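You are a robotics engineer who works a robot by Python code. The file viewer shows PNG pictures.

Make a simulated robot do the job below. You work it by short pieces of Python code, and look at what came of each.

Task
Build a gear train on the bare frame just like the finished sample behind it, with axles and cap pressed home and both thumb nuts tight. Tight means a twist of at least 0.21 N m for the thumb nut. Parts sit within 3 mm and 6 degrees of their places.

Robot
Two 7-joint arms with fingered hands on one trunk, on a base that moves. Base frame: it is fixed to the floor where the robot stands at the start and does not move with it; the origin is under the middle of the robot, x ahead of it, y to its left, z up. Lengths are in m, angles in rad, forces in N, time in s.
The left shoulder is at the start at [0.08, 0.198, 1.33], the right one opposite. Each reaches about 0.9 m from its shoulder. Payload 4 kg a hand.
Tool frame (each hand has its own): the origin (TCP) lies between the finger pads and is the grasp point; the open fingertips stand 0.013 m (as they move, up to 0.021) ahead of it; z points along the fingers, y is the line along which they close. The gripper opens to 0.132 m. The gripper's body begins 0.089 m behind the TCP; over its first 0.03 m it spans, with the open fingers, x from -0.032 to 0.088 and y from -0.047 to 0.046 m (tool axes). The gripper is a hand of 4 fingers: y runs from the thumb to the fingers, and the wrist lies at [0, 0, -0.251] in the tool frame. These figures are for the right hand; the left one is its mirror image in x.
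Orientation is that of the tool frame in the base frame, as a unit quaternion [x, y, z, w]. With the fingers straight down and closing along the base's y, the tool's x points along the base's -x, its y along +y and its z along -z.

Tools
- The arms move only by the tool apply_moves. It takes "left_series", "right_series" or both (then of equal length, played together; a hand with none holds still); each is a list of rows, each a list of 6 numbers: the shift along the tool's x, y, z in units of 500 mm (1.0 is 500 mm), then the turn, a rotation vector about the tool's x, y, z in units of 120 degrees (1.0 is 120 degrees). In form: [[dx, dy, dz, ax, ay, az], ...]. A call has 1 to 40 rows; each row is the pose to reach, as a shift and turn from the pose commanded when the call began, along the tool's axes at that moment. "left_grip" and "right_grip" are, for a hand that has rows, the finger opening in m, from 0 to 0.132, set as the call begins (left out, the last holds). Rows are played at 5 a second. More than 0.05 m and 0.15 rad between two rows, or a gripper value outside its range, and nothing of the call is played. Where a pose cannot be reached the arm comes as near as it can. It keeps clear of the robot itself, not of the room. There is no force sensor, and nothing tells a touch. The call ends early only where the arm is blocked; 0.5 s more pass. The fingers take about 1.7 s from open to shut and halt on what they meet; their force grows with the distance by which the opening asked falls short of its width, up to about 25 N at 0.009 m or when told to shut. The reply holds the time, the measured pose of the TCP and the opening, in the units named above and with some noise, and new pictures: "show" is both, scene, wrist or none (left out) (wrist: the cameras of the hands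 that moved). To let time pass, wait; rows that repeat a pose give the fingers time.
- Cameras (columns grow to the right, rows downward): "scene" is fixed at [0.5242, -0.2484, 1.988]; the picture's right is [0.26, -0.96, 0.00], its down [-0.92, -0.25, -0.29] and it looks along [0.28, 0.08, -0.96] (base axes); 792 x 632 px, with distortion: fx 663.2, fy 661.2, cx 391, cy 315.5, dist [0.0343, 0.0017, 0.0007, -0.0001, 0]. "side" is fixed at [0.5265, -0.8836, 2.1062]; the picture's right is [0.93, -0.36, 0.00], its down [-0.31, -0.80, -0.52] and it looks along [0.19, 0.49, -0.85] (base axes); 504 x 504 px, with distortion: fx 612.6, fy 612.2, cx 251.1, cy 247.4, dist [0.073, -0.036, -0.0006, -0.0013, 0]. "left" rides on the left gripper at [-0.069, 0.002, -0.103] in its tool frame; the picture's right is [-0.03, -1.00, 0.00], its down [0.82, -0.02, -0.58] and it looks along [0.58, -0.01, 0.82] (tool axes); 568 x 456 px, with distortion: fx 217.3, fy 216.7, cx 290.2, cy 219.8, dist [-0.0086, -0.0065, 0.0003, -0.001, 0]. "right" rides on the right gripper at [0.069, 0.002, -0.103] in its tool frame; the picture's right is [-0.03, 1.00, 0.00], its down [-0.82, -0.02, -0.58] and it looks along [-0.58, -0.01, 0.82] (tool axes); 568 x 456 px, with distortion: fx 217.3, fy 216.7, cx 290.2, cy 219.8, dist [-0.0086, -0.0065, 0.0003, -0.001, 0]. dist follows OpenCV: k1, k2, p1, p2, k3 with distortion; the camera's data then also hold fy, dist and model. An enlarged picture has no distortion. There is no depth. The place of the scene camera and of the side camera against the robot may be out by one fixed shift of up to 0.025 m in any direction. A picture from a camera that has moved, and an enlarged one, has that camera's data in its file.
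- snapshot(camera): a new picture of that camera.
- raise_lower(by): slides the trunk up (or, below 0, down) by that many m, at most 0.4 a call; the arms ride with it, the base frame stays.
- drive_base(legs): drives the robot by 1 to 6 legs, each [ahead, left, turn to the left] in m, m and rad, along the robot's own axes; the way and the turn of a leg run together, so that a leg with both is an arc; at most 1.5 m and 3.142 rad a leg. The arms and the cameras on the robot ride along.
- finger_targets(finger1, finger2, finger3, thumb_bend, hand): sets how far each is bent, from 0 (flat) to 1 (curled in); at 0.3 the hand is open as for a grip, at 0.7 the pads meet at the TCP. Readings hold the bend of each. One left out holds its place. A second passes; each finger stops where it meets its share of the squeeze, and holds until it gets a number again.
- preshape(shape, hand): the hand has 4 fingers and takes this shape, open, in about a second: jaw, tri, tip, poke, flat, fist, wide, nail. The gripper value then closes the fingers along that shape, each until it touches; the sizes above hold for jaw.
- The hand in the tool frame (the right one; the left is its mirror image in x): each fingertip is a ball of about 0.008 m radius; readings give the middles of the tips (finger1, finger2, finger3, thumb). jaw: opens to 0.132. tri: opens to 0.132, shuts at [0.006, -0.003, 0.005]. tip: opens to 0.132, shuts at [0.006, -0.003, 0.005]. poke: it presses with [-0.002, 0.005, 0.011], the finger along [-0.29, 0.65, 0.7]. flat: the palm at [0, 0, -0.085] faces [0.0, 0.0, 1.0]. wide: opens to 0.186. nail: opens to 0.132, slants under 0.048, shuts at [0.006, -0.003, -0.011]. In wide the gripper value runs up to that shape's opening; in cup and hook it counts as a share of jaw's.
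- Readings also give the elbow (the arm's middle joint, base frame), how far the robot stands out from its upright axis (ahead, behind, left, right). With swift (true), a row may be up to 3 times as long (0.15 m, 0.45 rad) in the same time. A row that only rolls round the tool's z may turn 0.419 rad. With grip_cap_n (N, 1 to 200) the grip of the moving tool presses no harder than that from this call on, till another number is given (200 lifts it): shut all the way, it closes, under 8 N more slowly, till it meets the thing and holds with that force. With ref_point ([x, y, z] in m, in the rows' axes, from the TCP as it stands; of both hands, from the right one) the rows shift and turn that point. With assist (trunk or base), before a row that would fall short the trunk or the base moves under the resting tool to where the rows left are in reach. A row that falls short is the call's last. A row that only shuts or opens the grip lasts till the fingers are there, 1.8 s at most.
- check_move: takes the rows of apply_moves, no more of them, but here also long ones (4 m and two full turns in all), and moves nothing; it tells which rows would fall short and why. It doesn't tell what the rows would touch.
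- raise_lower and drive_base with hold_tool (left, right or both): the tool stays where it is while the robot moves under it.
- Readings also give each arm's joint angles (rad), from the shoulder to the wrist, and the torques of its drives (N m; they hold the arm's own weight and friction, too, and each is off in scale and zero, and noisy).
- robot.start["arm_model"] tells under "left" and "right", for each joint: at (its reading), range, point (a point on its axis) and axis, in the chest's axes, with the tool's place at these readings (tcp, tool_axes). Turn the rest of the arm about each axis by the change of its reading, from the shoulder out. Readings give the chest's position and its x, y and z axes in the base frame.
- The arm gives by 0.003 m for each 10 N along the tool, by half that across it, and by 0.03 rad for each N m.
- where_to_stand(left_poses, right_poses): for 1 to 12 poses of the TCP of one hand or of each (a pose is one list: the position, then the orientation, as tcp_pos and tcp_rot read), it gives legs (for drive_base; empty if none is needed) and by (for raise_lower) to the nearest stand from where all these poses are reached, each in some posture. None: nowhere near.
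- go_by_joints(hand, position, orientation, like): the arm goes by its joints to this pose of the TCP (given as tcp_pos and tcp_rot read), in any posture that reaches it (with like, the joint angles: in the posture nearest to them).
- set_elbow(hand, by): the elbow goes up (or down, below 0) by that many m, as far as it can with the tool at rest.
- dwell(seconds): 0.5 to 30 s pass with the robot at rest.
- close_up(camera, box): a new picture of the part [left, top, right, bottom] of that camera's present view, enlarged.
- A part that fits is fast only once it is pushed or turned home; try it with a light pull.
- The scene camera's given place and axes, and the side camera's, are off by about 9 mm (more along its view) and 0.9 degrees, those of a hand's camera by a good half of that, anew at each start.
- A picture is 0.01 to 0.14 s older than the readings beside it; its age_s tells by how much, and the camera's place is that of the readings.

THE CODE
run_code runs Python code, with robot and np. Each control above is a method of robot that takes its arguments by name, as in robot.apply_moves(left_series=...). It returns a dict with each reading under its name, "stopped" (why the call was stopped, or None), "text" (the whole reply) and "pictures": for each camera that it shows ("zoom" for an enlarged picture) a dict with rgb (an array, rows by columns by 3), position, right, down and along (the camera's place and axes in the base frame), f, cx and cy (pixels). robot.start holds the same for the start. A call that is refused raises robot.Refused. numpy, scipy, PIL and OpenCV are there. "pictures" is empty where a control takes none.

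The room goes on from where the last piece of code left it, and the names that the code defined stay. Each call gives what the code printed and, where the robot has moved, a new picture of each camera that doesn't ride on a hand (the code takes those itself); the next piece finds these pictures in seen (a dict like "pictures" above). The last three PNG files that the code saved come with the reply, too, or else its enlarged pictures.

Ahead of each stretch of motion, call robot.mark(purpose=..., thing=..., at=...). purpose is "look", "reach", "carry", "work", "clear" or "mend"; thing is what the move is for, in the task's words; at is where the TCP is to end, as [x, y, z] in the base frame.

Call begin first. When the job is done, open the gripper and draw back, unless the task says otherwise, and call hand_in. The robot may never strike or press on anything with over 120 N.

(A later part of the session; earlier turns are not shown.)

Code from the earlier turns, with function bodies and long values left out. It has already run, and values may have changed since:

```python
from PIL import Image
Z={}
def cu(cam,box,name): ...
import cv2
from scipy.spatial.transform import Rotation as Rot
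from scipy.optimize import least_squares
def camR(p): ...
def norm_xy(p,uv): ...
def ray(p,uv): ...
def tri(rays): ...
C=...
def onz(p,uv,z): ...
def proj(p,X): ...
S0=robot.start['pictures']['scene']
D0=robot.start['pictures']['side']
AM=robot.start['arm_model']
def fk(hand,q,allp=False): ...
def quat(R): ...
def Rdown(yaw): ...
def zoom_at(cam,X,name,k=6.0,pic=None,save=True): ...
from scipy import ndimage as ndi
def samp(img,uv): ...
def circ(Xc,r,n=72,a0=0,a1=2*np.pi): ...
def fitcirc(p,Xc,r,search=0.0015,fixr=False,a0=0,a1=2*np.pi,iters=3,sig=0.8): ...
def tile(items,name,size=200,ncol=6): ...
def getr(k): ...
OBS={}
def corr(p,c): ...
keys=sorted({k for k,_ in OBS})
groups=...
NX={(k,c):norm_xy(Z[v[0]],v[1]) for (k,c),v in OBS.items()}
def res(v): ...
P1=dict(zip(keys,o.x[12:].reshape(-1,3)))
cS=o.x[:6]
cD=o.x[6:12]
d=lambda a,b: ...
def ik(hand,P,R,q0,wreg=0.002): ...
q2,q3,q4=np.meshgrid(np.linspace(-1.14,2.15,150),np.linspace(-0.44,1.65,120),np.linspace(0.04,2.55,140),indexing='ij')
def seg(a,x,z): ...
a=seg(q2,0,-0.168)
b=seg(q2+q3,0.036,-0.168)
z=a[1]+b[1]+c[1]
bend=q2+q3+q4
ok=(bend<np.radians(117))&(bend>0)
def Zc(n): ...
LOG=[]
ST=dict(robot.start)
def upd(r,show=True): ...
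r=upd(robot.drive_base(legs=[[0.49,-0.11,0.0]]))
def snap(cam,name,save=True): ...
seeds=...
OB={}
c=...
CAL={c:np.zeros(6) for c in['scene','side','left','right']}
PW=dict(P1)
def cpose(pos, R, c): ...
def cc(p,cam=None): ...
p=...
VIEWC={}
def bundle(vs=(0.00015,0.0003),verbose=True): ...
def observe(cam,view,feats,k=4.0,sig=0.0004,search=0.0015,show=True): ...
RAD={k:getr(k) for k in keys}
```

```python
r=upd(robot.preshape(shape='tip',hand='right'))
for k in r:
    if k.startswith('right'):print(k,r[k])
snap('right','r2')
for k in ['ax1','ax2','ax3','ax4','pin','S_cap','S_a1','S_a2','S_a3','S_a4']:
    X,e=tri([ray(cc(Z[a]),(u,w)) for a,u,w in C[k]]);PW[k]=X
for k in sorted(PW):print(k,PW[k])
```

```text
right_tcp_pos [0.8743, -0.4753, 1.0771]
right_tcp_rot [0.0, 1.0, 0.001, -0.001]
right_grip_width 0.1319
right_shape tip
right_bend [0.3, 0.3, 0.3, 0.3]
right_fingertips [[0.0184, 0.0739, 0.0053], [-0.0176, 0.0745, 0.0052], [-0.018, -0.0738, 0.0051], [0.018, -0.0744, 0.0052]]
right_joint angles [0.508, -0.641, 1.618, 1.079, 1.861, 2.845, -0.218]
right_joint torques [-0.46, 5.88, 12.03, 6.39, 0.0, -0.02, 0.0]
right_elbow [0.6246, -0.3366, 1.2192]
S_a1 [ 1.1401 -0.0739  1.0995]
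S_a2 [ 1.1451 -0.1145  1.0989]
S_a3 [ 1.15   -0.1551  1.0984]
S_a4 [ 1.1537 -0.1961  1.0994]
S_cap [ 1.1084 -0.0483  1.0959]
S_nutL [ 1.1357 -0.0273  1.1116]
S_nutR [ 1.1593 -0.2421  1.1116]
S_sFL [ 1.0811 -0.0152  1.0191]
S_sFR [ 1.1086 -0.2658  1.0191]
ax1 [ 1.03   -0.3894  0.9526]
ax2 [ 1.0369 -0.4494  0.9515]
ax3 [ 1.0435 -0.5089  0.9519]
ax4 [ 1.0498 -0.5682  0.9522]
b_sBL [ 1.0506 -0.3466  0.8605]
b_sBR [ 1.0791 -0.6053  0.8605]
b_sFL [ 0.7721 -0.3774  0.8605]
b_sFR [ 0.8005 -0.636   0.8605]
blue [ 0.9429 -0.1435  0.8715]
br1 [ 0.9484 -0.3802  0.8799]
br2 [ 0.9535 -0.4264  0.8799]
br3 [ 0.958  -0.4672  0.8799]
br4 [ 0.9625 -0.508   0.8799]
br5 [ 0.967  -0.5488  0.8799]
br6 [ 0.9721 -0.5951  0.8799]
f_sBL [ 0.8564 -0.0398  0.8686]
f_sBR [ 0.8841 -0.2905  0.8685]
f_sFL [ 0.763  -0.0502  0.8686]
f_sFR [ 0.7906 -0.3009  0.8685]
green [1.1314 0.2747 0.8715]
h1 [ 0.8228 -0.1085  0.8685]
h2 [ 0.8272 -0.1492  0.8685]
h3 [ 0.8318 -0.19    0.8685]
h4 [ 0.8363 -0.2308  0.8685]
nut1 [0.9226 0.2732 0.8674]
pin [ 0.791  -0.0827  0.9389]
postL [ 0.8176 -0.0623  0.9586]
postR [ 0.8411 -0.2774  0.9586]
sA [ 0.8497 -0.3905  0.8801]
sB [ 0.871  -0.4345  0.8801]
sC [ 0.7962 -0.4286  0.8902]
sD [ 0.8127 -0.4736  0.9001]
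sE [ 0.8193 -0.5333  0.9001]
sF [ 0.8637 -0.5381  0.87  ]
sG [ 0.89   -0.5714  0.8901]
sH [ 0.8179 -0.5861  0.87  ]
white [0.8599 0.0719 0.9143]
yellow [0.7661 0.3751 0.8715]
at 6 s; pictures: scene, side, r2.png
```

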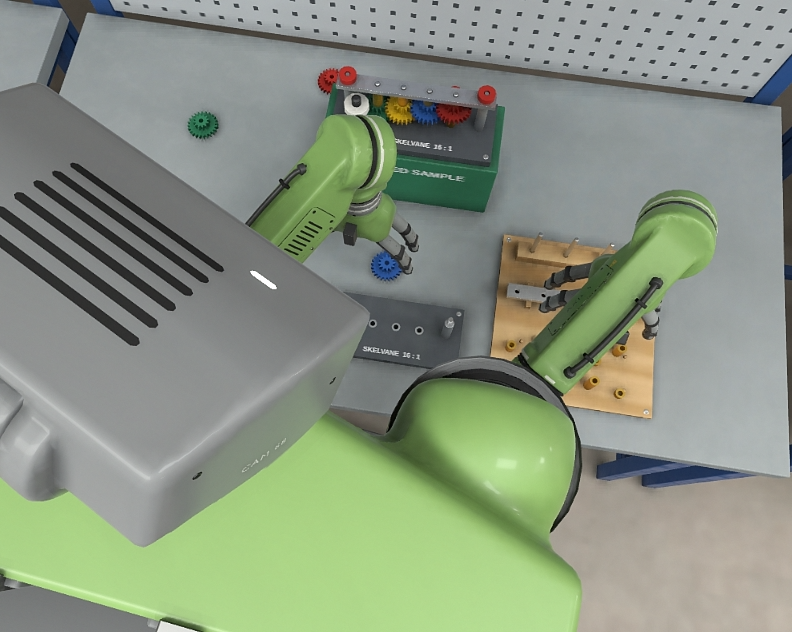

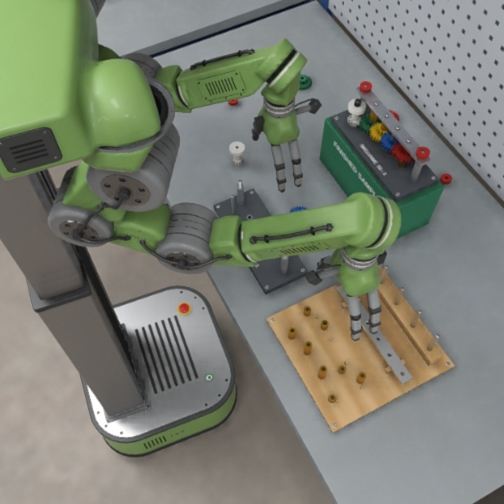

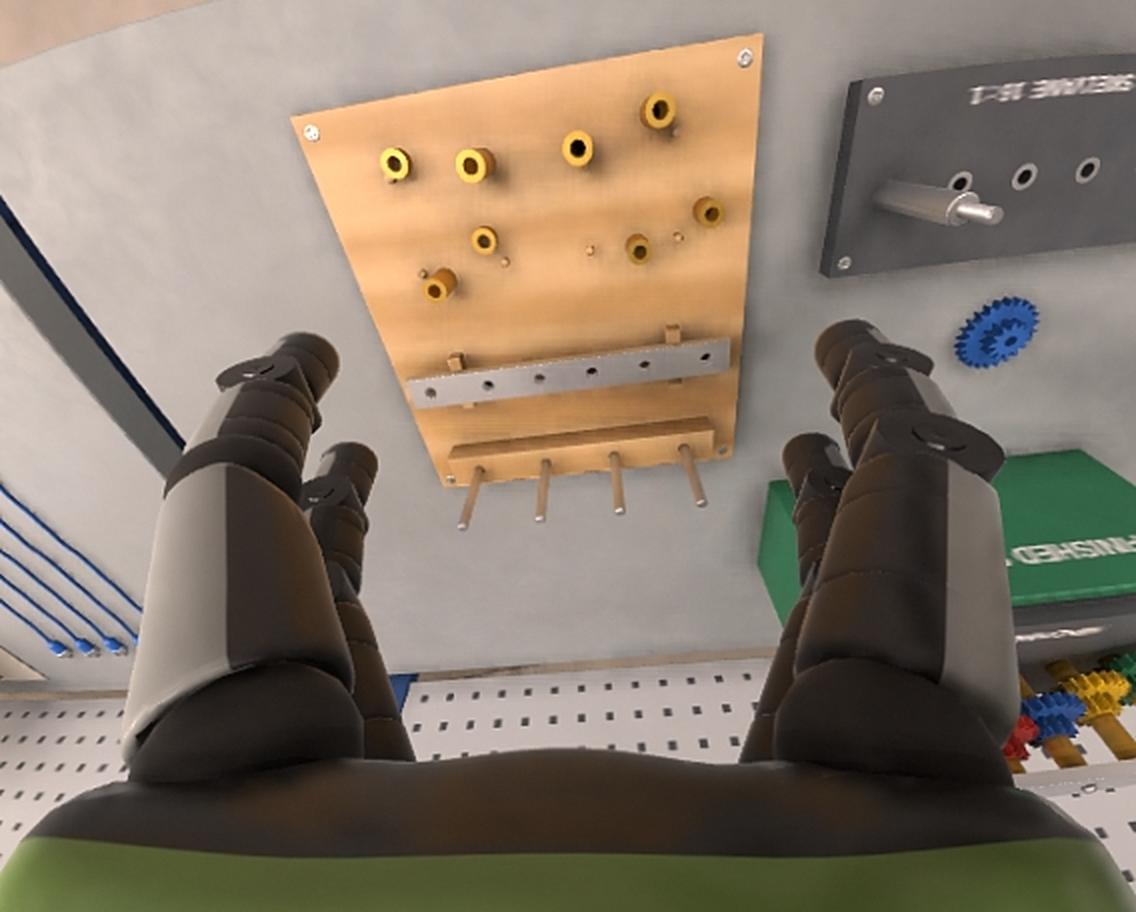

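```python
for key in [k for k in OB if k[2] in('r1','l1')]:del OB[key]
snap('left','l2',save=False)
observe('right','r2',[k for k in seeds['r1'] if k[:2]!='br'],search=0.002,show=False);observe('left','l2',list(seeds['l1']),search=0.002,show=False)
bundle()
MS={'left':[],'right':[]}
def addmount(h,rd,p):
    R=Rot.from_quat(rd[h+'_tcp_rot']).as_matrix();MS[h].append((R.T@(np.array(p['position'])-rd[h+'_tcp_pos']),R.T@camR(p)))
def mount(h):
    return np.mean([a for a,b in MS[h]],0),Rot.from_matrix([b for a,b in MS[h]]).mean().as_matrix()
for h,n in(('left','l2'),('right','r2')):addmount(h,robot.start,robot.start['pictures'][h]);addmount(h,ST,Z[n]);print(MS[h][0][0],MS[h][1][0])
def tcp_of(p):
    t,Rm=mount(p['cam']);R=camR(p)@Rm.T;return np.array(p['position'])-R@t,R
CMD={h:tcp_of(Z[n]) for h,n in(('left','l2'),('right','r2'))}
def yawof(R):return np.degrees(np.arctan2(R[1,0],R[0,0]))%360
def RD(deg):return Rdown(np.radians(deg))
def plan(start,wps,v=0.04,w=0.13,n=None,rnd=0.03):
    # waypoints -> dense path with rounded corners -> rows with eased ends
    pts=[start]+list(wps);P=[];Q=[]
    for (p0,R0),(p1,R1) in zip(pts[:-1],pts[1:]):
        rv=Rot.from_matrix(R1@R0.T).as_rotvec();L=max(np.linalg.norm(np.array(p1)-p0),np.linalg.norm(rv)*v/w);m=max(int(np.ceil(L/0.0005)),1)
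        s=np.arange(m)/m;P.append(p0+np.outer(s,np.array(p1)-p0));Q.append((Rot.from_rotvec(np.outer(s,rv))*Rot.from_matrix(R0)).as_quat())
    P=np.vstack(P+[pts[-1][0]]);Q=np.vstack(Q+[Rot.from_matrix(pts[-1][1]).as_quat()])
    for i in range(1,len(Q)):
        if Q[i]@Q[i-1]<0:Q[i]*=-1
    N=len(P)-1;k=min(int(rnd/0.0005/2),N//2)
    if k>0 and len(wps)>1:
        def sm(A):
            B=np.vstack([2*A[0]-A[k:0:-1],A,2*A[-1]-A[-2:-k-2:-1]]);return ndi.uniform_filter1d(B,2*k+1,axis=0)[k:-k]
        P=sm(P);Q=sm(Q)
    m=n or int(np.ceil(N*0.0005/v))+(2 if N*0.0005>1.5*v else 0)
    sp=np.ones(m)
    if m>=4:sp[0]=sp[-1]=0.35;sp[1]=sp[-2]=0.75
    s=np.cumsum(sp)/sp.sum()*N
    return [(np.array([np.interp(t,np.arange(N+1),P[:,j]) for j in range(3)]),Rot.from_quat([np.interp(t,np.arange(N+1),Q[:,j]) for j in range(4)]).as_matrix()) for t in s]
def rows(h,poses):
    p0,R0=CMD[h];return [list(R0.T@(p-p0)/0.5)+list(Rot.from_matrix(R0.T@R).as_rotvec()/np.radians(120)) for p,R in poses]
VN=[2];NOW={};PIC={}
def look(h,save=False):
    VN[0]+=1;n=h[0]+str(VN[0]);p=snap(h,n,save);p['name']=n;addmount(h,ST,p);NOW[h]=tcp_of(p);PIC[h]=p;p['st']=dict(ST);return p
def status(h):
    p,R=NOW[h];pc,Rc=CMD[h]
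    print(h,PIC[h]['name'],'tcp',p,'yaw %.2f'%yawof(R),'err mm',((p-pc)*1000).round(1),'mrad',(Rot.from_matrix(R@Rc.T).as_rotvec()*1000).round(1),'grip',ST[h+'_grip_width'],'q',ST[h+'_joint angles'],'tq',ST[h+'_joint torques'])
def play(poses,grip={},check=True,quiet=False,**kw):
    n=max(len(x) for x in poses.values());args={h+'_series':[[float(t) for t in r] for r in rows(h,x+[x[-1]]*(n-len(x)))] for h,x in poses.items()}
    if check and n>3:
        t=robot.check_move(**args)['text']
        if 'short' in t and 'no row' not in t.lower() and 'none' not in t.lower():print('CHECK:',t);raise RuntimeError('check')
    r=upd(robot.apply_moves(**args,**{h+'_grip':g for h,g in grip.items()},**kw))
    for h in poses:
        CMD[h]=poses[h][-1];look(h)
        if r.get('stopped'):print(r['text'])
        if not quiet:status(h)
    return r
def move(h,wps,grip=None,v=0.04,w=0.13,rnd=0.03,hold=0,**kw):
    ps=plan(CMD[h],wps,v,w,rnd=rnd);return play({h:ps+[ps[-1]]*hold},{} if grip is None else {h:grip},**kw)
uu=PW['h4']-PW['h1'];uu[2]=0;uu/=np.linalg.norm(uu);vv=np.array([-uu[1],uu[0],0]);zz=np.array([0,0,1.]);YAW=np.degrees(np.arctan2(uu[1],uu[0]))%360;print(YAW)
pr=plan(CMD['right'],[(np.r_[PW['ax1'][:2],1.0]-0.018*uu,RD(YAW))])
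pl=plan(CMD['left'],[(np.array([0.95,0.16,1.03]),RD(252))],n=len(pr))
print(len(pr),robot.check_move(right_series=rows('right',pr),left_series=rows('left',pl)))
```

```text
scene [ 0.6081 16.2253  4.5207  7.5155 13.3468  0.3144] +- [3.3  3.09 7.86 1.05 1.25 3.21]
side [ 0.2151 10.8909  0.0245  0.2007  1.7894  7.3891] +- [ 3.79  3.06 10.2   0.7   1.9   2.9 ]
left [ 0.5072  0.2915  2.2723  9.7953 -4.9637 -2.9645] +- [3.2  2.93 2.81 1.49 2.06 2.79]
right [ 1.2052  3.3883 -0.7165  0.4321 -0.4991  1.609 ] +- [3.15 2.85 2.8  0.95 2.04 2.78]
rms 0.2972624160053983 worst [(('br1', 'side', 'd0'), array([ 0.3, -1.2])), (('postR', 'side', 'd0'), array([-0.7,  0.9])), (('br1', 'scene', 's0'), array([0.4, 0.9])), (('postR', 'scene', 's0'), array([-0.2, -0.8])), (('b_sFR', 'scene', 's0'), array([-0.7,  0.8]))]
h1 [ 0.8231 -0.1084  0.8681] [2.8848 3.2607 4.0646] pitch 0.041053190022834356
[-0.0693  0.0022 -0.1037] [-0.0689  0.0022 -0.1037]
[ 0.0691  0.0021 -0.1033] [ 0.0696  0.0015 -0.1033]
276.2777764762003
15 {'stopped': None, 'text': 'every row is in reach\nleft fingertips at the last pose, as now bent (base frame): [[0.884, 0.201, 1.026], [0.873, 0.167, 1.026], [1.014, 0.122, 1.026], [1.025, 0.156, 1.026]]\nright fingertips at the last pose, as now bent (base frame): [[0.957, -0.396, 0.995], [0.953, -0.36, 0.995], [1.1, -0.344, 0.995], [1.104, -0.38, 0.995]]', 'every row is in reach': '', 'left fingertips at the last pose, as now bent (base frame)': [[0.884, 0.201, 1.026], [0.873, 0.167, 1.026], [1.014, 0.122, 1.026], [1.025, 0.156, 1.026]], 'right fingertips at the last pose, as now bent (base frame)': [[0.957, -0.396, 0.995], [0.953, -0.36, 0.995], [1.1, -0.344, 0.995], [1.104, -0.38, 0.995]], 'pictures': {}}
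at 6 s; pictures: scene, side, 097_zoom.png, 098_zoom.png, 099_zoom.png
```

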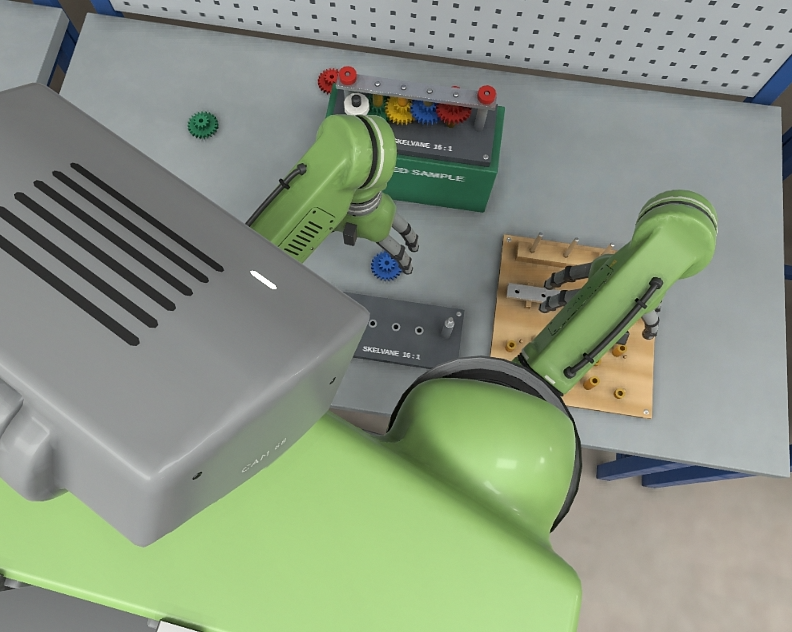

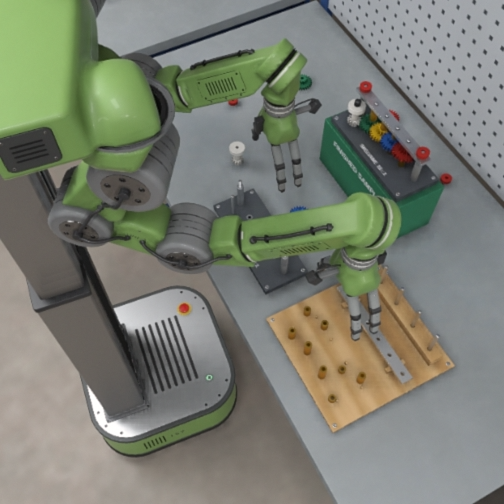

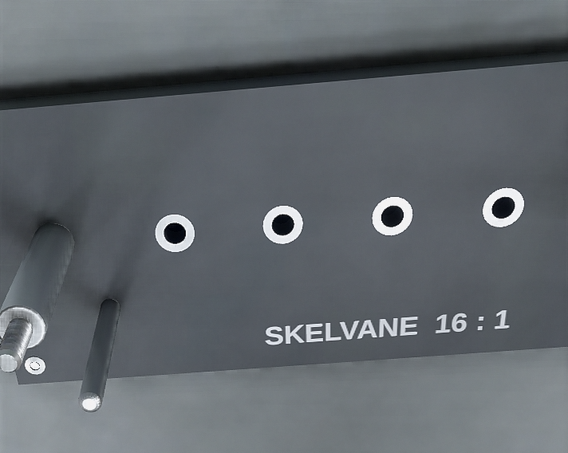

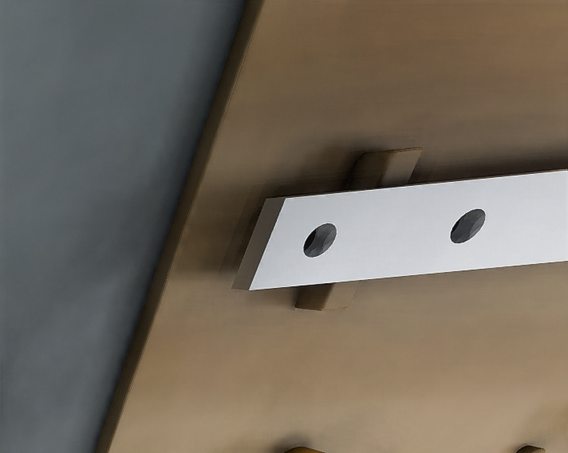

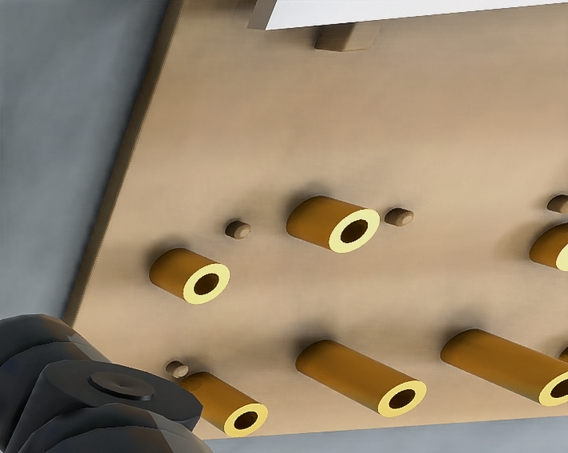

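```python
def play(poses,grip={},check=True,quiet=False,**kw):
    n=max(len(x) for x in poses.values());args={h+'_series':[[float(t) for t in r] for r in rows(h,x+[x[-1]]*(n-len(x)))] for h,x in poses.items()}
    if check and n>3:
        t=robot.check_move(**args)['text']
        if 'every row is in reach' not in t:print('CHECK:',t);raise RuntimeError('check')
    r=upd(robot.apply_moves(**args,**{h+'_grip':g for h,g in grip.items()},**kw))
    for h in poses:
        CMD[h]=poses[h][-1];look(h)
        if not quiet:status(h)
    if r.get('stopped'):print(r['text'])
    return r
def save2(p,name,k=2):Image.fromarray(p['rgb']).resize((int(p['rgb'].shape[1]*k),int(p['rgb'].shape[0]*k)),Image.LANCZOS).save(name+'.png')
robot.mark(purpose='reach',thing='axle',at=list(pr[-1][0]))
r=play({'right':pr,'left':pl},{'right':0.03});print(r['text'])
save2(PIC['right'],'R');save2(PIC['left'],'L')
```

```text
right r3 tcp [ 1.0277 -0.3696  1.0013] yaw 276.38 err mm [-0.3  1.9  1.3] mrad [ 0.6 -2.   1.7] grip 0.0292 q [0.14, -0.077, 1.175, 0.719, 2.311, 2.283, -1.08] tq [-0.28, 11.61, 12.38, 6.46, -0.08, 0.03, -0.05]
left l4 tcp [0.9495 0.1618 1.0304] yaw 251.88 err mm [-0.5  1.8  0.4] mrad [-3.1 -2.2 -2.1] grip 0.1318 q [0.194, -0.403, 1.299, 1.086, 2.073, 2.609, -1.58] tq [-1.3, 6.49, 11.5, 5.27, 0.02, 0.0, 0.04]
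time: 10.6
left_tcp_pos: [0.9492, 0.161, 1.0311]
left_tcp_rot: [-0.587, 0.81, -0.002, 0.0]
left_grip_width: 0.1318
left_shape: jaw
left_bend: [0.3, 0.3, 0.3, 0.3]
left_fingertips: [[-0.0187, 0.0747, 0.0046], [0.0182, 0.0745, 0.005], [0.0174, -0.0737, 0.0047], [-0.0176, -0.0741, 0.0045]]
left_joint angles: [0.194, -0.403, 1.299, 1.086, 2.073, 2.609, -1.58]
left_joint torques: [-1.3, 6.49, 11.5, 5.27, 0.02, 0.0, 0.04]
left_elbow: [0.657, 0.1062, 1.1915]
right_tcp_pos: [1.0275, -0.3697, 1.0009]
right_tcp_rot: [0.745, -0.667, 0.0, -0.001]
right_grip_width: 0.0292
right_shape: tip
right_bend: [0.61, 0.61, 0.61, 0.61]
right_fingertips: [[0.0179, 0.0225, 0.005], [-0.0186, 0.0228, 0.0058], [-0.0179, -0.0229, 0.0044], [0.0178, -0.0232, 0.0049]]
right_joint angles: [0.14, -0.077, 1.175, 0.719, 2.311, 2.283, -1.08]
right_joint torques: [-0.28, 11.61, 12.38, 6.46, -0.08, 0.03, -0.05]
right_elbow: [0.7235, -0.3308, 1.2161]
left joints allow a turn about the tool's z of: [1.571, -4.712]
right joints allow a turn about the tool's z of: [4.538, -2.094]
trunk travel left (down, up): [-0.826, 0.014]
robot x, y, heading: [0.4943, -0.1114, -0.003]
stands out: [0.602, 0.275, 0.364, 0.357]
chest position: [0.4945, -0.1094, 1.4252]
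chest axes: [[1.0, 0.0004, -0.0021], [-0.0004, 1.0, 0.0], [0.0021, 0.0, 1.0]]
at 11 s; pictures: scene, side, R.png, L.png
```

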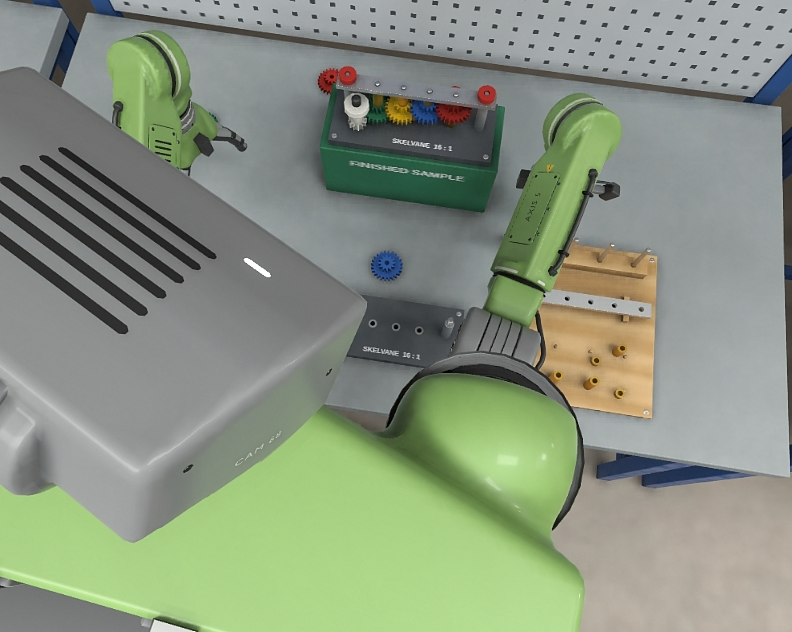

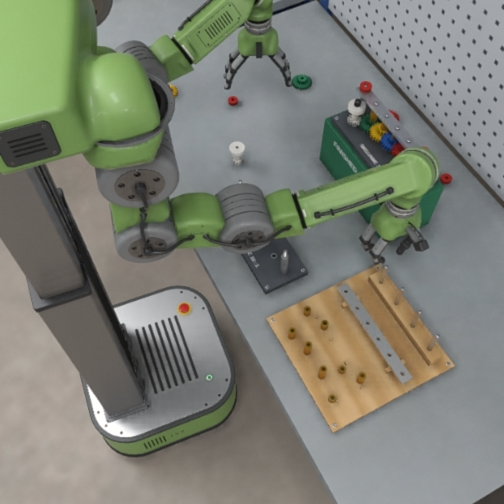

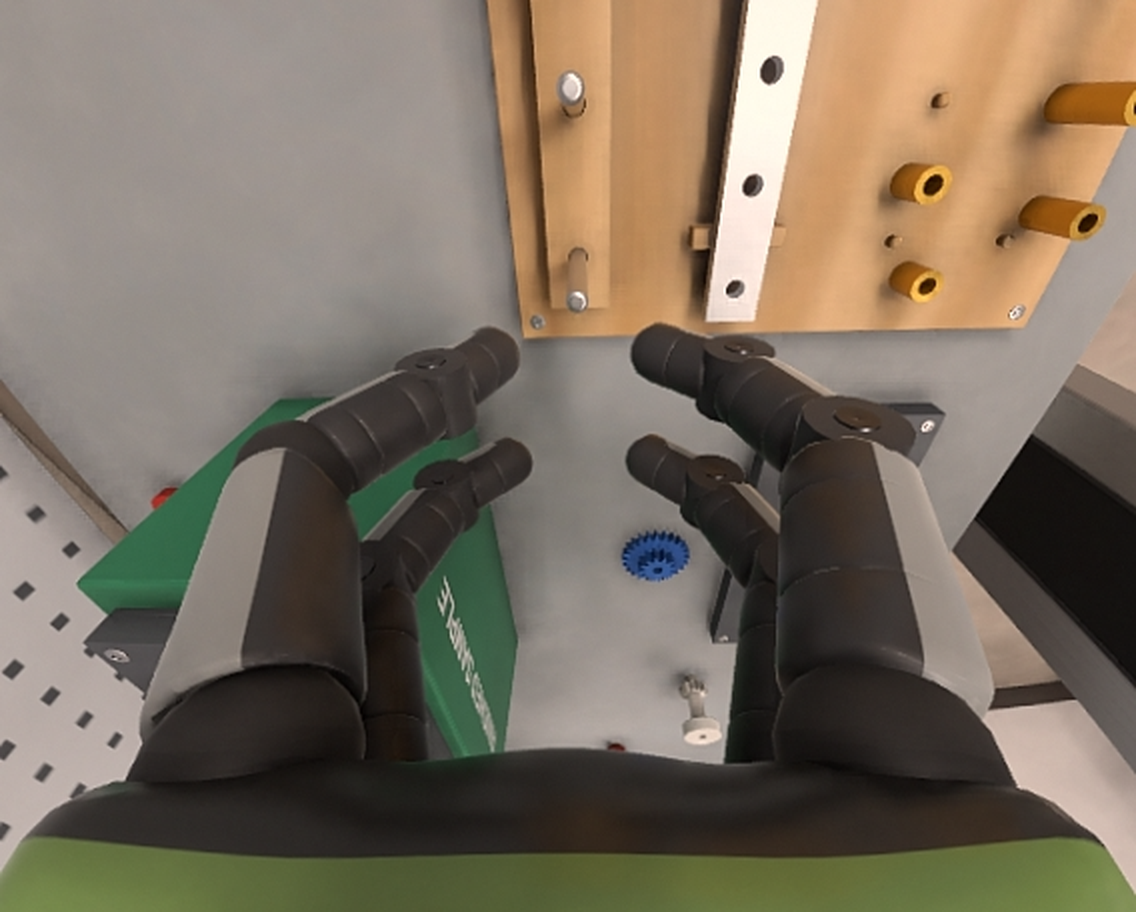

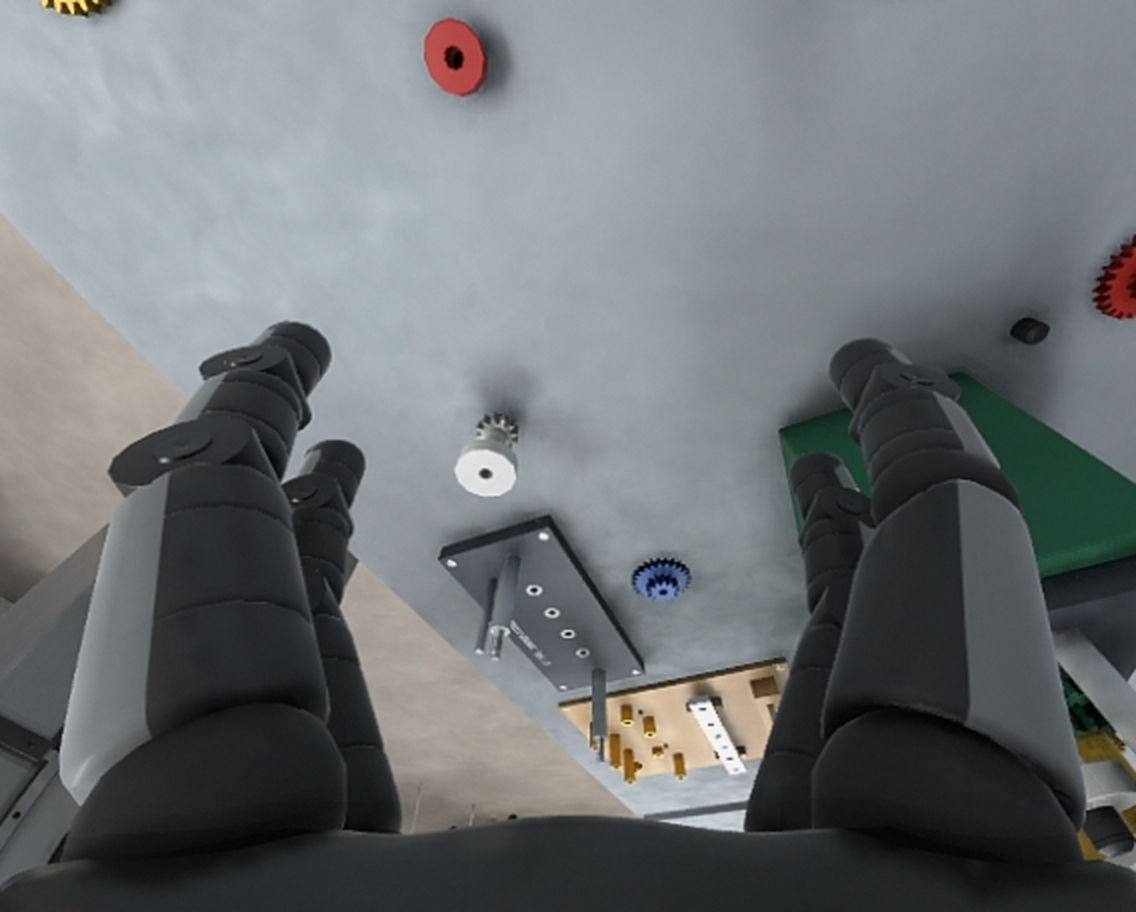

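```python
observe('right','r3',['sA','sB','sC','b_sFL','b_sBL','br1','br2','br3','f_sFR','blue'],search=0.003)
observe('left','l4',['nut1','white','f_sBL','f_sFL','h1','h2','h3','h4','blue'],search=0.003)
bundle()
capg=onz(cc(Z['l4']),(514.3,164.5),0.858);print('cap',capg)
q=zoom_at('left',capg,'l_cap',k=6,pic=cc(Z['l4']))
```

```text
scene [ 1.249  18.13    5.7389  7.8908 12.3874 -2.2195] +- [0.78 1.26 2.72 0.84 0.63 0.6 ]
side [ 0.1683 11.1654  2.2687  0.3185  0.7221  5.0026] +- [1.02 1.65 2.52 0.56 0.7  0.63]
left [ 0.1467  2.3688  3.584  10.2903 -3.0621 -4.7865] +- [0.32 1.64 2.27 0.94 0.68 0.61]
right [ 1.7738  2.6869 -1.132   1.2902  0.5979 -0.1149] +- [0.26 1.62 2.27 0.65 0.6  0.63]
rms 0.36312215044528007 worst [(('br1', 'side', 'd0'), array([ 0.2, -1.7])), (('b_sBR', 'right', 'r2'), array([0.4, 1.1])), (('br1', 'right', 'r3'), array([ 0.1, -1.1])), (('b_sFR', 'scene', 's0'), array([-0.8,  1.1])), (('postR', 'side', 'd0'), array([-0.7,  1. ]))]
h1 [ 0.8211 -0.1086  0.869 ] [0.1699 0.1885 2.7832] pitch 0.040957501404716164
cap [1.2233 0.0447 0.858 ]
at 11 s; pictures: fit_r3.png, fit_l4.png, l_cap.png
```

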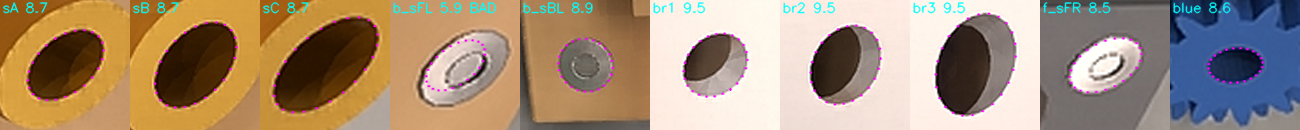

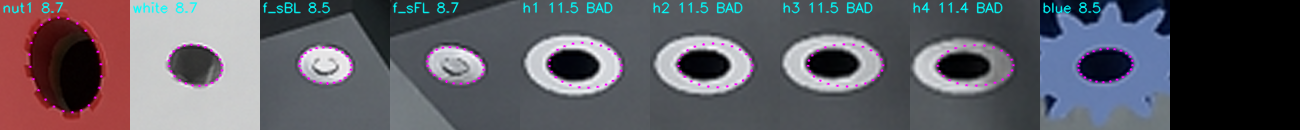

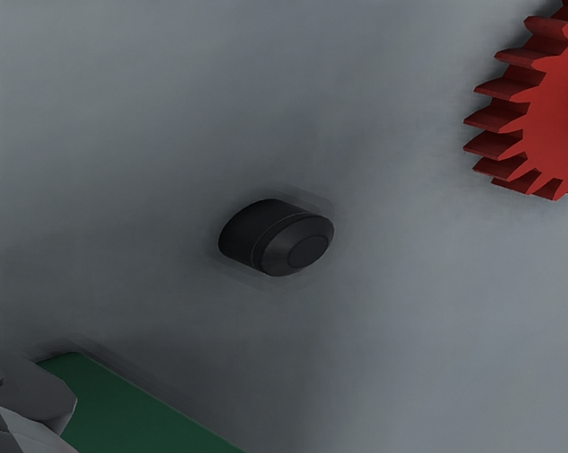

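```python
observe('right','r3',['sA','sB','sC','b_sFL','b_sBL','br1','br2','br3','f_sFR','blue'],search=0.001,show=False)
observe('left','l4',['nut1','white','f_sBL','f_sFL','h1','h2','h3','h4','blue'],search=0.001,show=False)
bundle()
def overlay(q,name,curves,k=2):
    im=cv2.resize(q['rgb'],None,fx=k,fy=k,interpolation=cv2.INTER_CUBIC);qc=cc(q)
    cols=[(255,0,255),(0,255,255),(0,255,0),(255,128,0)]
    for i,c in enumerate(curves):
        for t in (proj(qc,c)+0.5)*k-0.5:
            if np.abs(t).max()<5000:cv2.circle(im,(int(round(t[0]*16)),int(round(t[1]*16))),18,cols[i%4],-1,cv2.LINE_AA,4)
    Image.fromarray(im).save(name+'.png')
def ballcurve(q,Xc,r=0.008,n=36):
    o=cc(q)['position'];d=Xc-o;L=np.linalg.norm(d);d/=L;a=np.cross(d,[0.3,0.5,0.8]);a/=np.linalg.norm(a);b=np.cross(d,a);t=np.linspace(0,2*np.pi,n,endpoint=False)
    return Xc-d*r*r/L+r*np.sqrt(1-r*r/L/L)*(np.outer(np.cos(t),a)+np.outer(np.sin(t),b))
def tips(h):
    p,R=NOW[h];return np.array(ST[h+'_fingertips'])@R.T+p
for k in ['ax1','ax2','ax3','ax4','pin','S_cap','S_a1','S_a2','S_a3','S_a4']:
    X,e=tri([ray(cc(Z[a]),(u,w)) for a,u,w in C[k]]);PW[k]=X
q=zoom_at('right',NOW['right'][0]+0.012*uu,'rz',k=3.5,pic=cc(PIC['right']),save=False)
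overlay(q,'rz',[ballcurve(q,t) for t in tips('right')]+[circ(PW['ax1'],0.004,24)])
q=robot.close_up(camera='side',box=[345,185,440,280]);Image.fromarray(q['pictures']['zoom']['rgb']).resize((1008,1008),Image.LANCZOS).save('dz.png')
print(PW['ax1'],PW['ax2'])
```

```text
scene [ 0.9612 18.3294  5.8106  8.0565 12.6345 -2.4282] +- [0.76 1.26 2.72 0.83 0.61 0.6 ]
side [-0.0595 11.1538  2.3837  0.2902  0.8909  4.712 ] +- [1.01 1.65 2.52 0.56 0.7  0.62]
left [ 0.0704  2.5759  3.7246 11.0811 -2.8248 -4.8611] +- [0.32 1.64 2.27 0.8  0.67 0.6 ]
right [ 1.9169  2.6996 -1.1295  1.1959  0.1966 -0.4247] +- [0.25 1.62 2.27 0.65 0.57 0.61]
rms 0.3816965809878599 worst [(('br1', 'side', 'd0'), array([ 0.2, -1.8])), (('b_sFL', 'right', 'r2'), array([-0.6, -1.5])), (('b_sFL', 'scene', 's0'), array([ 1.4, -0.2])), (('b_sBR', 'right', 'r2'), array([0.4, 1.2])), (('b_sFL', 'right', 'r3'), array([-1.2,  1. ]))]
h1 [ 0.8211 -0.1086  0.8689] [0.1662 0.1844 2.7825] pitch 0.04095380748902655
[ 1.0285 -0.3885  0.953 ] [ 1.0356 -0.4484  0.952 ]
at 11 s; pictures: rz.png, dz.png
```

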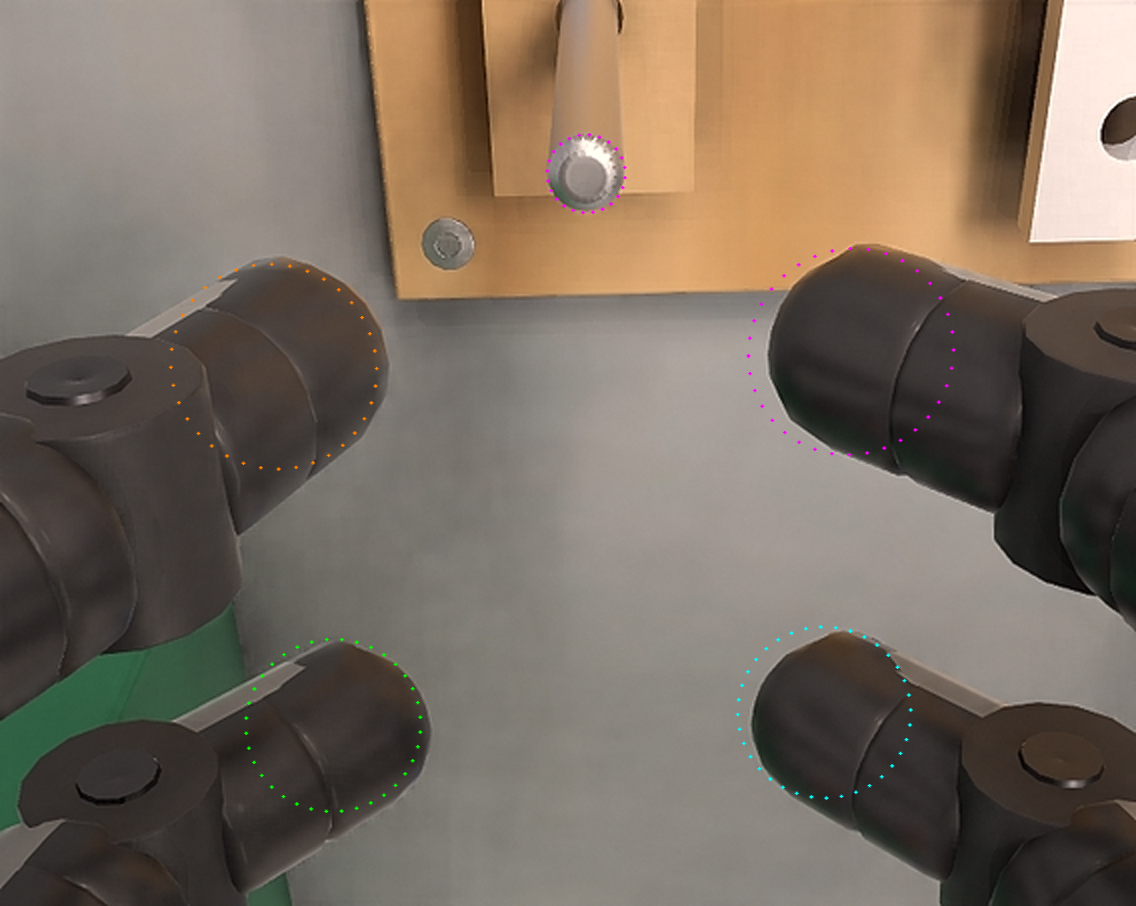

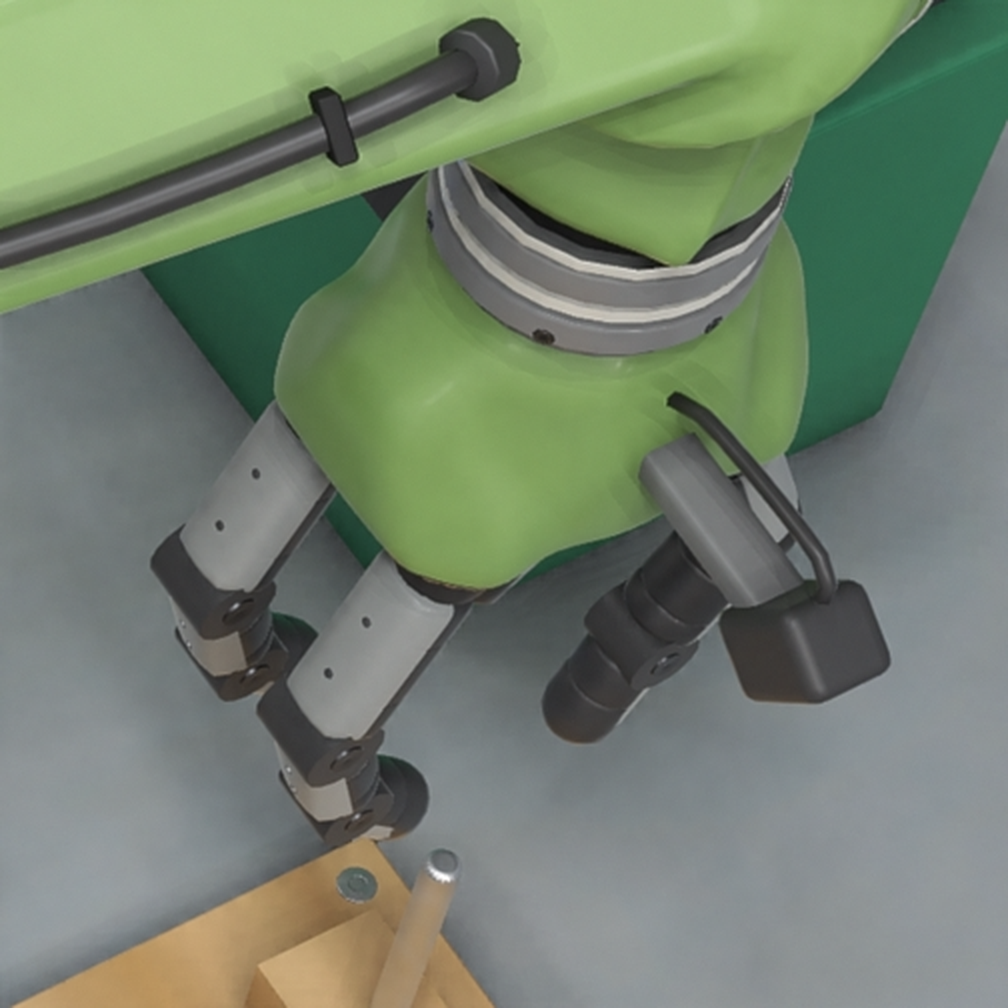

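```python
def fitball(q,Xc,r,dirw,half=75,search=0.002):
    # outline of the rounded end only: directions within +-half deg of the projected finger direction dirw
    qc=cc(q);img=ndi.gaussian_filter(q['rgb'].astype(float),(0.8,0.8,0));o=qc['position'];Xc=np.array(Xc,float)
    for it in range(3):
        d=Xc-o;L=np.linalg.norm(d);d/=L;a=dirw-d*(dirw@d);a/=np.linalg.norm(a);b=np.cross(d,a)
        t=np.radians(np.linspace(-half,half,50));D=np.outer(np.cos(t),a)+np.outer(np.sin(t),b);s=np.linspace(-search,search,81)
        P=Xc+D[:,None]*(r+s)[None,:,None];I=samp(img,proj(qc,P.reshape(-1,3)).reshape(50,81,2));g=np.gradient(I.sum(2),axis=1)
        k=np.abs(g[:,2:-2]).argmax(1)+2;E=P[np.arange(50),k];e2=np.c_[(E-Xc)@a,(E-Xc)@b]
        f=least_squares(lambda v:(np.linalg.norm(e2-v[:2],axis=1)-v[2])*1000,[0,0,r],loss='cauchy',f_scale=0.1)
        Xc=Xc+f.x[0]*a+f.x[1]*b;r=f.x[2];search=0.001
    return Xc,r,E
def fittips(h,name,k=4.5):
    out=[];items=[];p,R=NOW[h]
    for i,t in enumerate(tips(h)):
        q=zoom_at(h,t,'tmp',k=k,pic=cc(PIC[h]),save=False);p,R=tcp_of(q);t=R@np.array(ST[h+'_fingertips'][i])+p
        sgn=1 if i<2 else -1;gw=ST[h+'_grip_width'];ang=np.radians(45-40*gw/0.132)
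        X,r,E=fitball(q,t,0.0078,R@np.array([0,-sgn*np.sin(ang),np.cos(ang)]),half=95)
        out.append((q,X,r));print(i,'tool',(R.T@(X-p)*1000).round(2),'r',round(r*1000,2),'read',ST[h+'_fingertips'][i])
        items.append((q,proj(cc(q),X)[0],q['f']*0.014/np.linalg.norm(X-q['position']),[proj(cc(q),E)],str(i)))
    tile(items,name,size=280,ncol=4);return out
print(PIC['right']['position'],q['position'],PIC['right']['age_s'])
TP={}
TP['r3']=fittips('right','tipsR');TP['l4']=fittips('left','tipsL')
```

```text
Traceback (most recent call last):
  File "code21", line 22, in <module>
    print(PIC['right']['position'],q['position'],PIC['right']['age_s'])
                                   ~^^^^^^^^^^^^
KeyError: 'position'
at 11 s; pictures: none, as the robot has not moved
```

```python
TP={}
TP['r3']=fittips('right','tipsR');TP['l4']=fittips('left','tipsL')
print(PIC['right']['position'],Z['r3_sA']['position'],TP['r3'][0][0]['position'],PIC['right']['age_s'])
```

```text
0 tool [18.03 24.16  4.77] r 8.03 read [0.0179, 0.0225, 0.005]
1 tool [-19.39  24.25   4.94] r 8.1 read [-0.0186, 0.0228, 0.0058]
2 tool [-18.59 -22.07   4.07] r 7.99 read [-0.0179, -0.0229, 0.0044]
3 tool [ 17.81 -22.54   5.06] r 8.2 read [0.0178, -0.0232, 0.0049]
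0 tool [-17.57  75.75   3.39] r 8.26 read [-0.0187, 0.0747, 0.0046]
1 tool [19.58 75.97  2.91] r 8.57 read [0.0182, 0.0745, 0.005]
2 tool [ 19.48 -74.09   2.81] r 8.81 read [0.0174, -0.0737, 0.0047]
3 tool [-17.61 -74.11   4.5 ] r 7.82 read [-0.0176, -0.0741, 0.0045]
[ 1.0335 -0.4387  1.1047] [ 1.0335 -0.4387  1.1047] [ 1.0335 -0.4387  1.1047] 0.033
at 11 s; pictures: tipsR.png, tipsL.png
```

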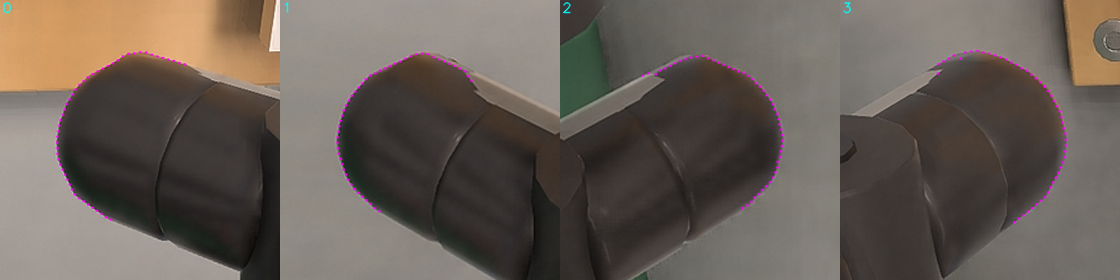

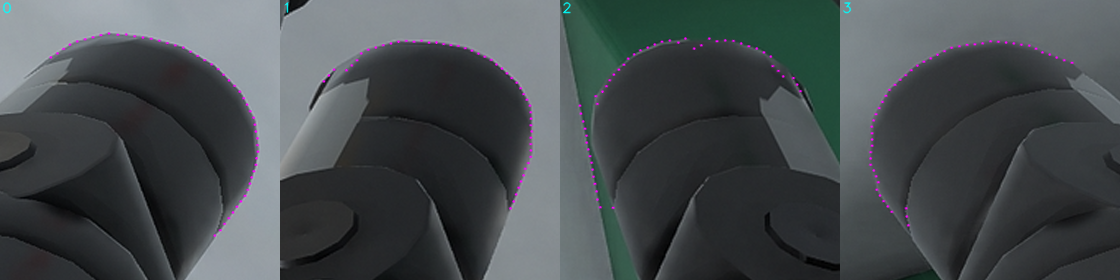

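```python
G={'right':np.array([0.0186,0.0008,0.0035]),'left':np.array([-0.018,0.0008,0.0035])}
def comp(h,p,R):
    # command that should give the measured pose (p,R), given the present tracking error
    pn,Rn=NOW[h];pc,Rc=CMD[h];return np.array(p)-(pn-pc),Rc@Rn.T@R
def at(h,X,R,g=None):
    return comp(h,np.array(X)-R@(G[h] if g is None else g),R)
Rg=RD(YAW);tgt=PW['ax1']-0.016*zz
robot.mark(purpose='reach',thing='axle',at=list(tgt-Rg@G['right']))
move('right',[at('right',tgt+0.03*zz,Rg),at('right',tgt,Rg)],v=0.025)
def rz(h,X=None,name='rz',k=3.5,curves=[],up=2):
    X=NOW[h][0]+NOW[h][1]@G[h] if X is None else X
    q=zoom_at(h,X,name,k=k,pic=cc(PIC[h]),save=False);overlay(q,name,curves,up);return q
q=rz('right',curves=[circ(PW['ax1'],0.004,24),np.array([NOW['right'][0]+NOW['right'][1]@G['right']+zz*t for t in np.arange(-0.07,0.02,0.005)])])
observe('right',PIC['right']['name'],['sA','sB','br1','br2','br3','b_sBL','b_sFL'],search=0.0015)
```

```text
right r5 tcp [ 1.0279 -0.3708  0.9394] yaw 276.27 err mm [0.3 1.  0.1] mrad [-1.8  0.2  1.5] grip 0.0292 q [0.14, -0.038, 0.991, 0.744, 2.424, 2.098, -0.965] tq [-0.28, 11.23, 11.68, 6.58, 0.02, -0.13, 0.04]
at 12 s; pictures: scene, side, rz.png, fit_r5.png
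```

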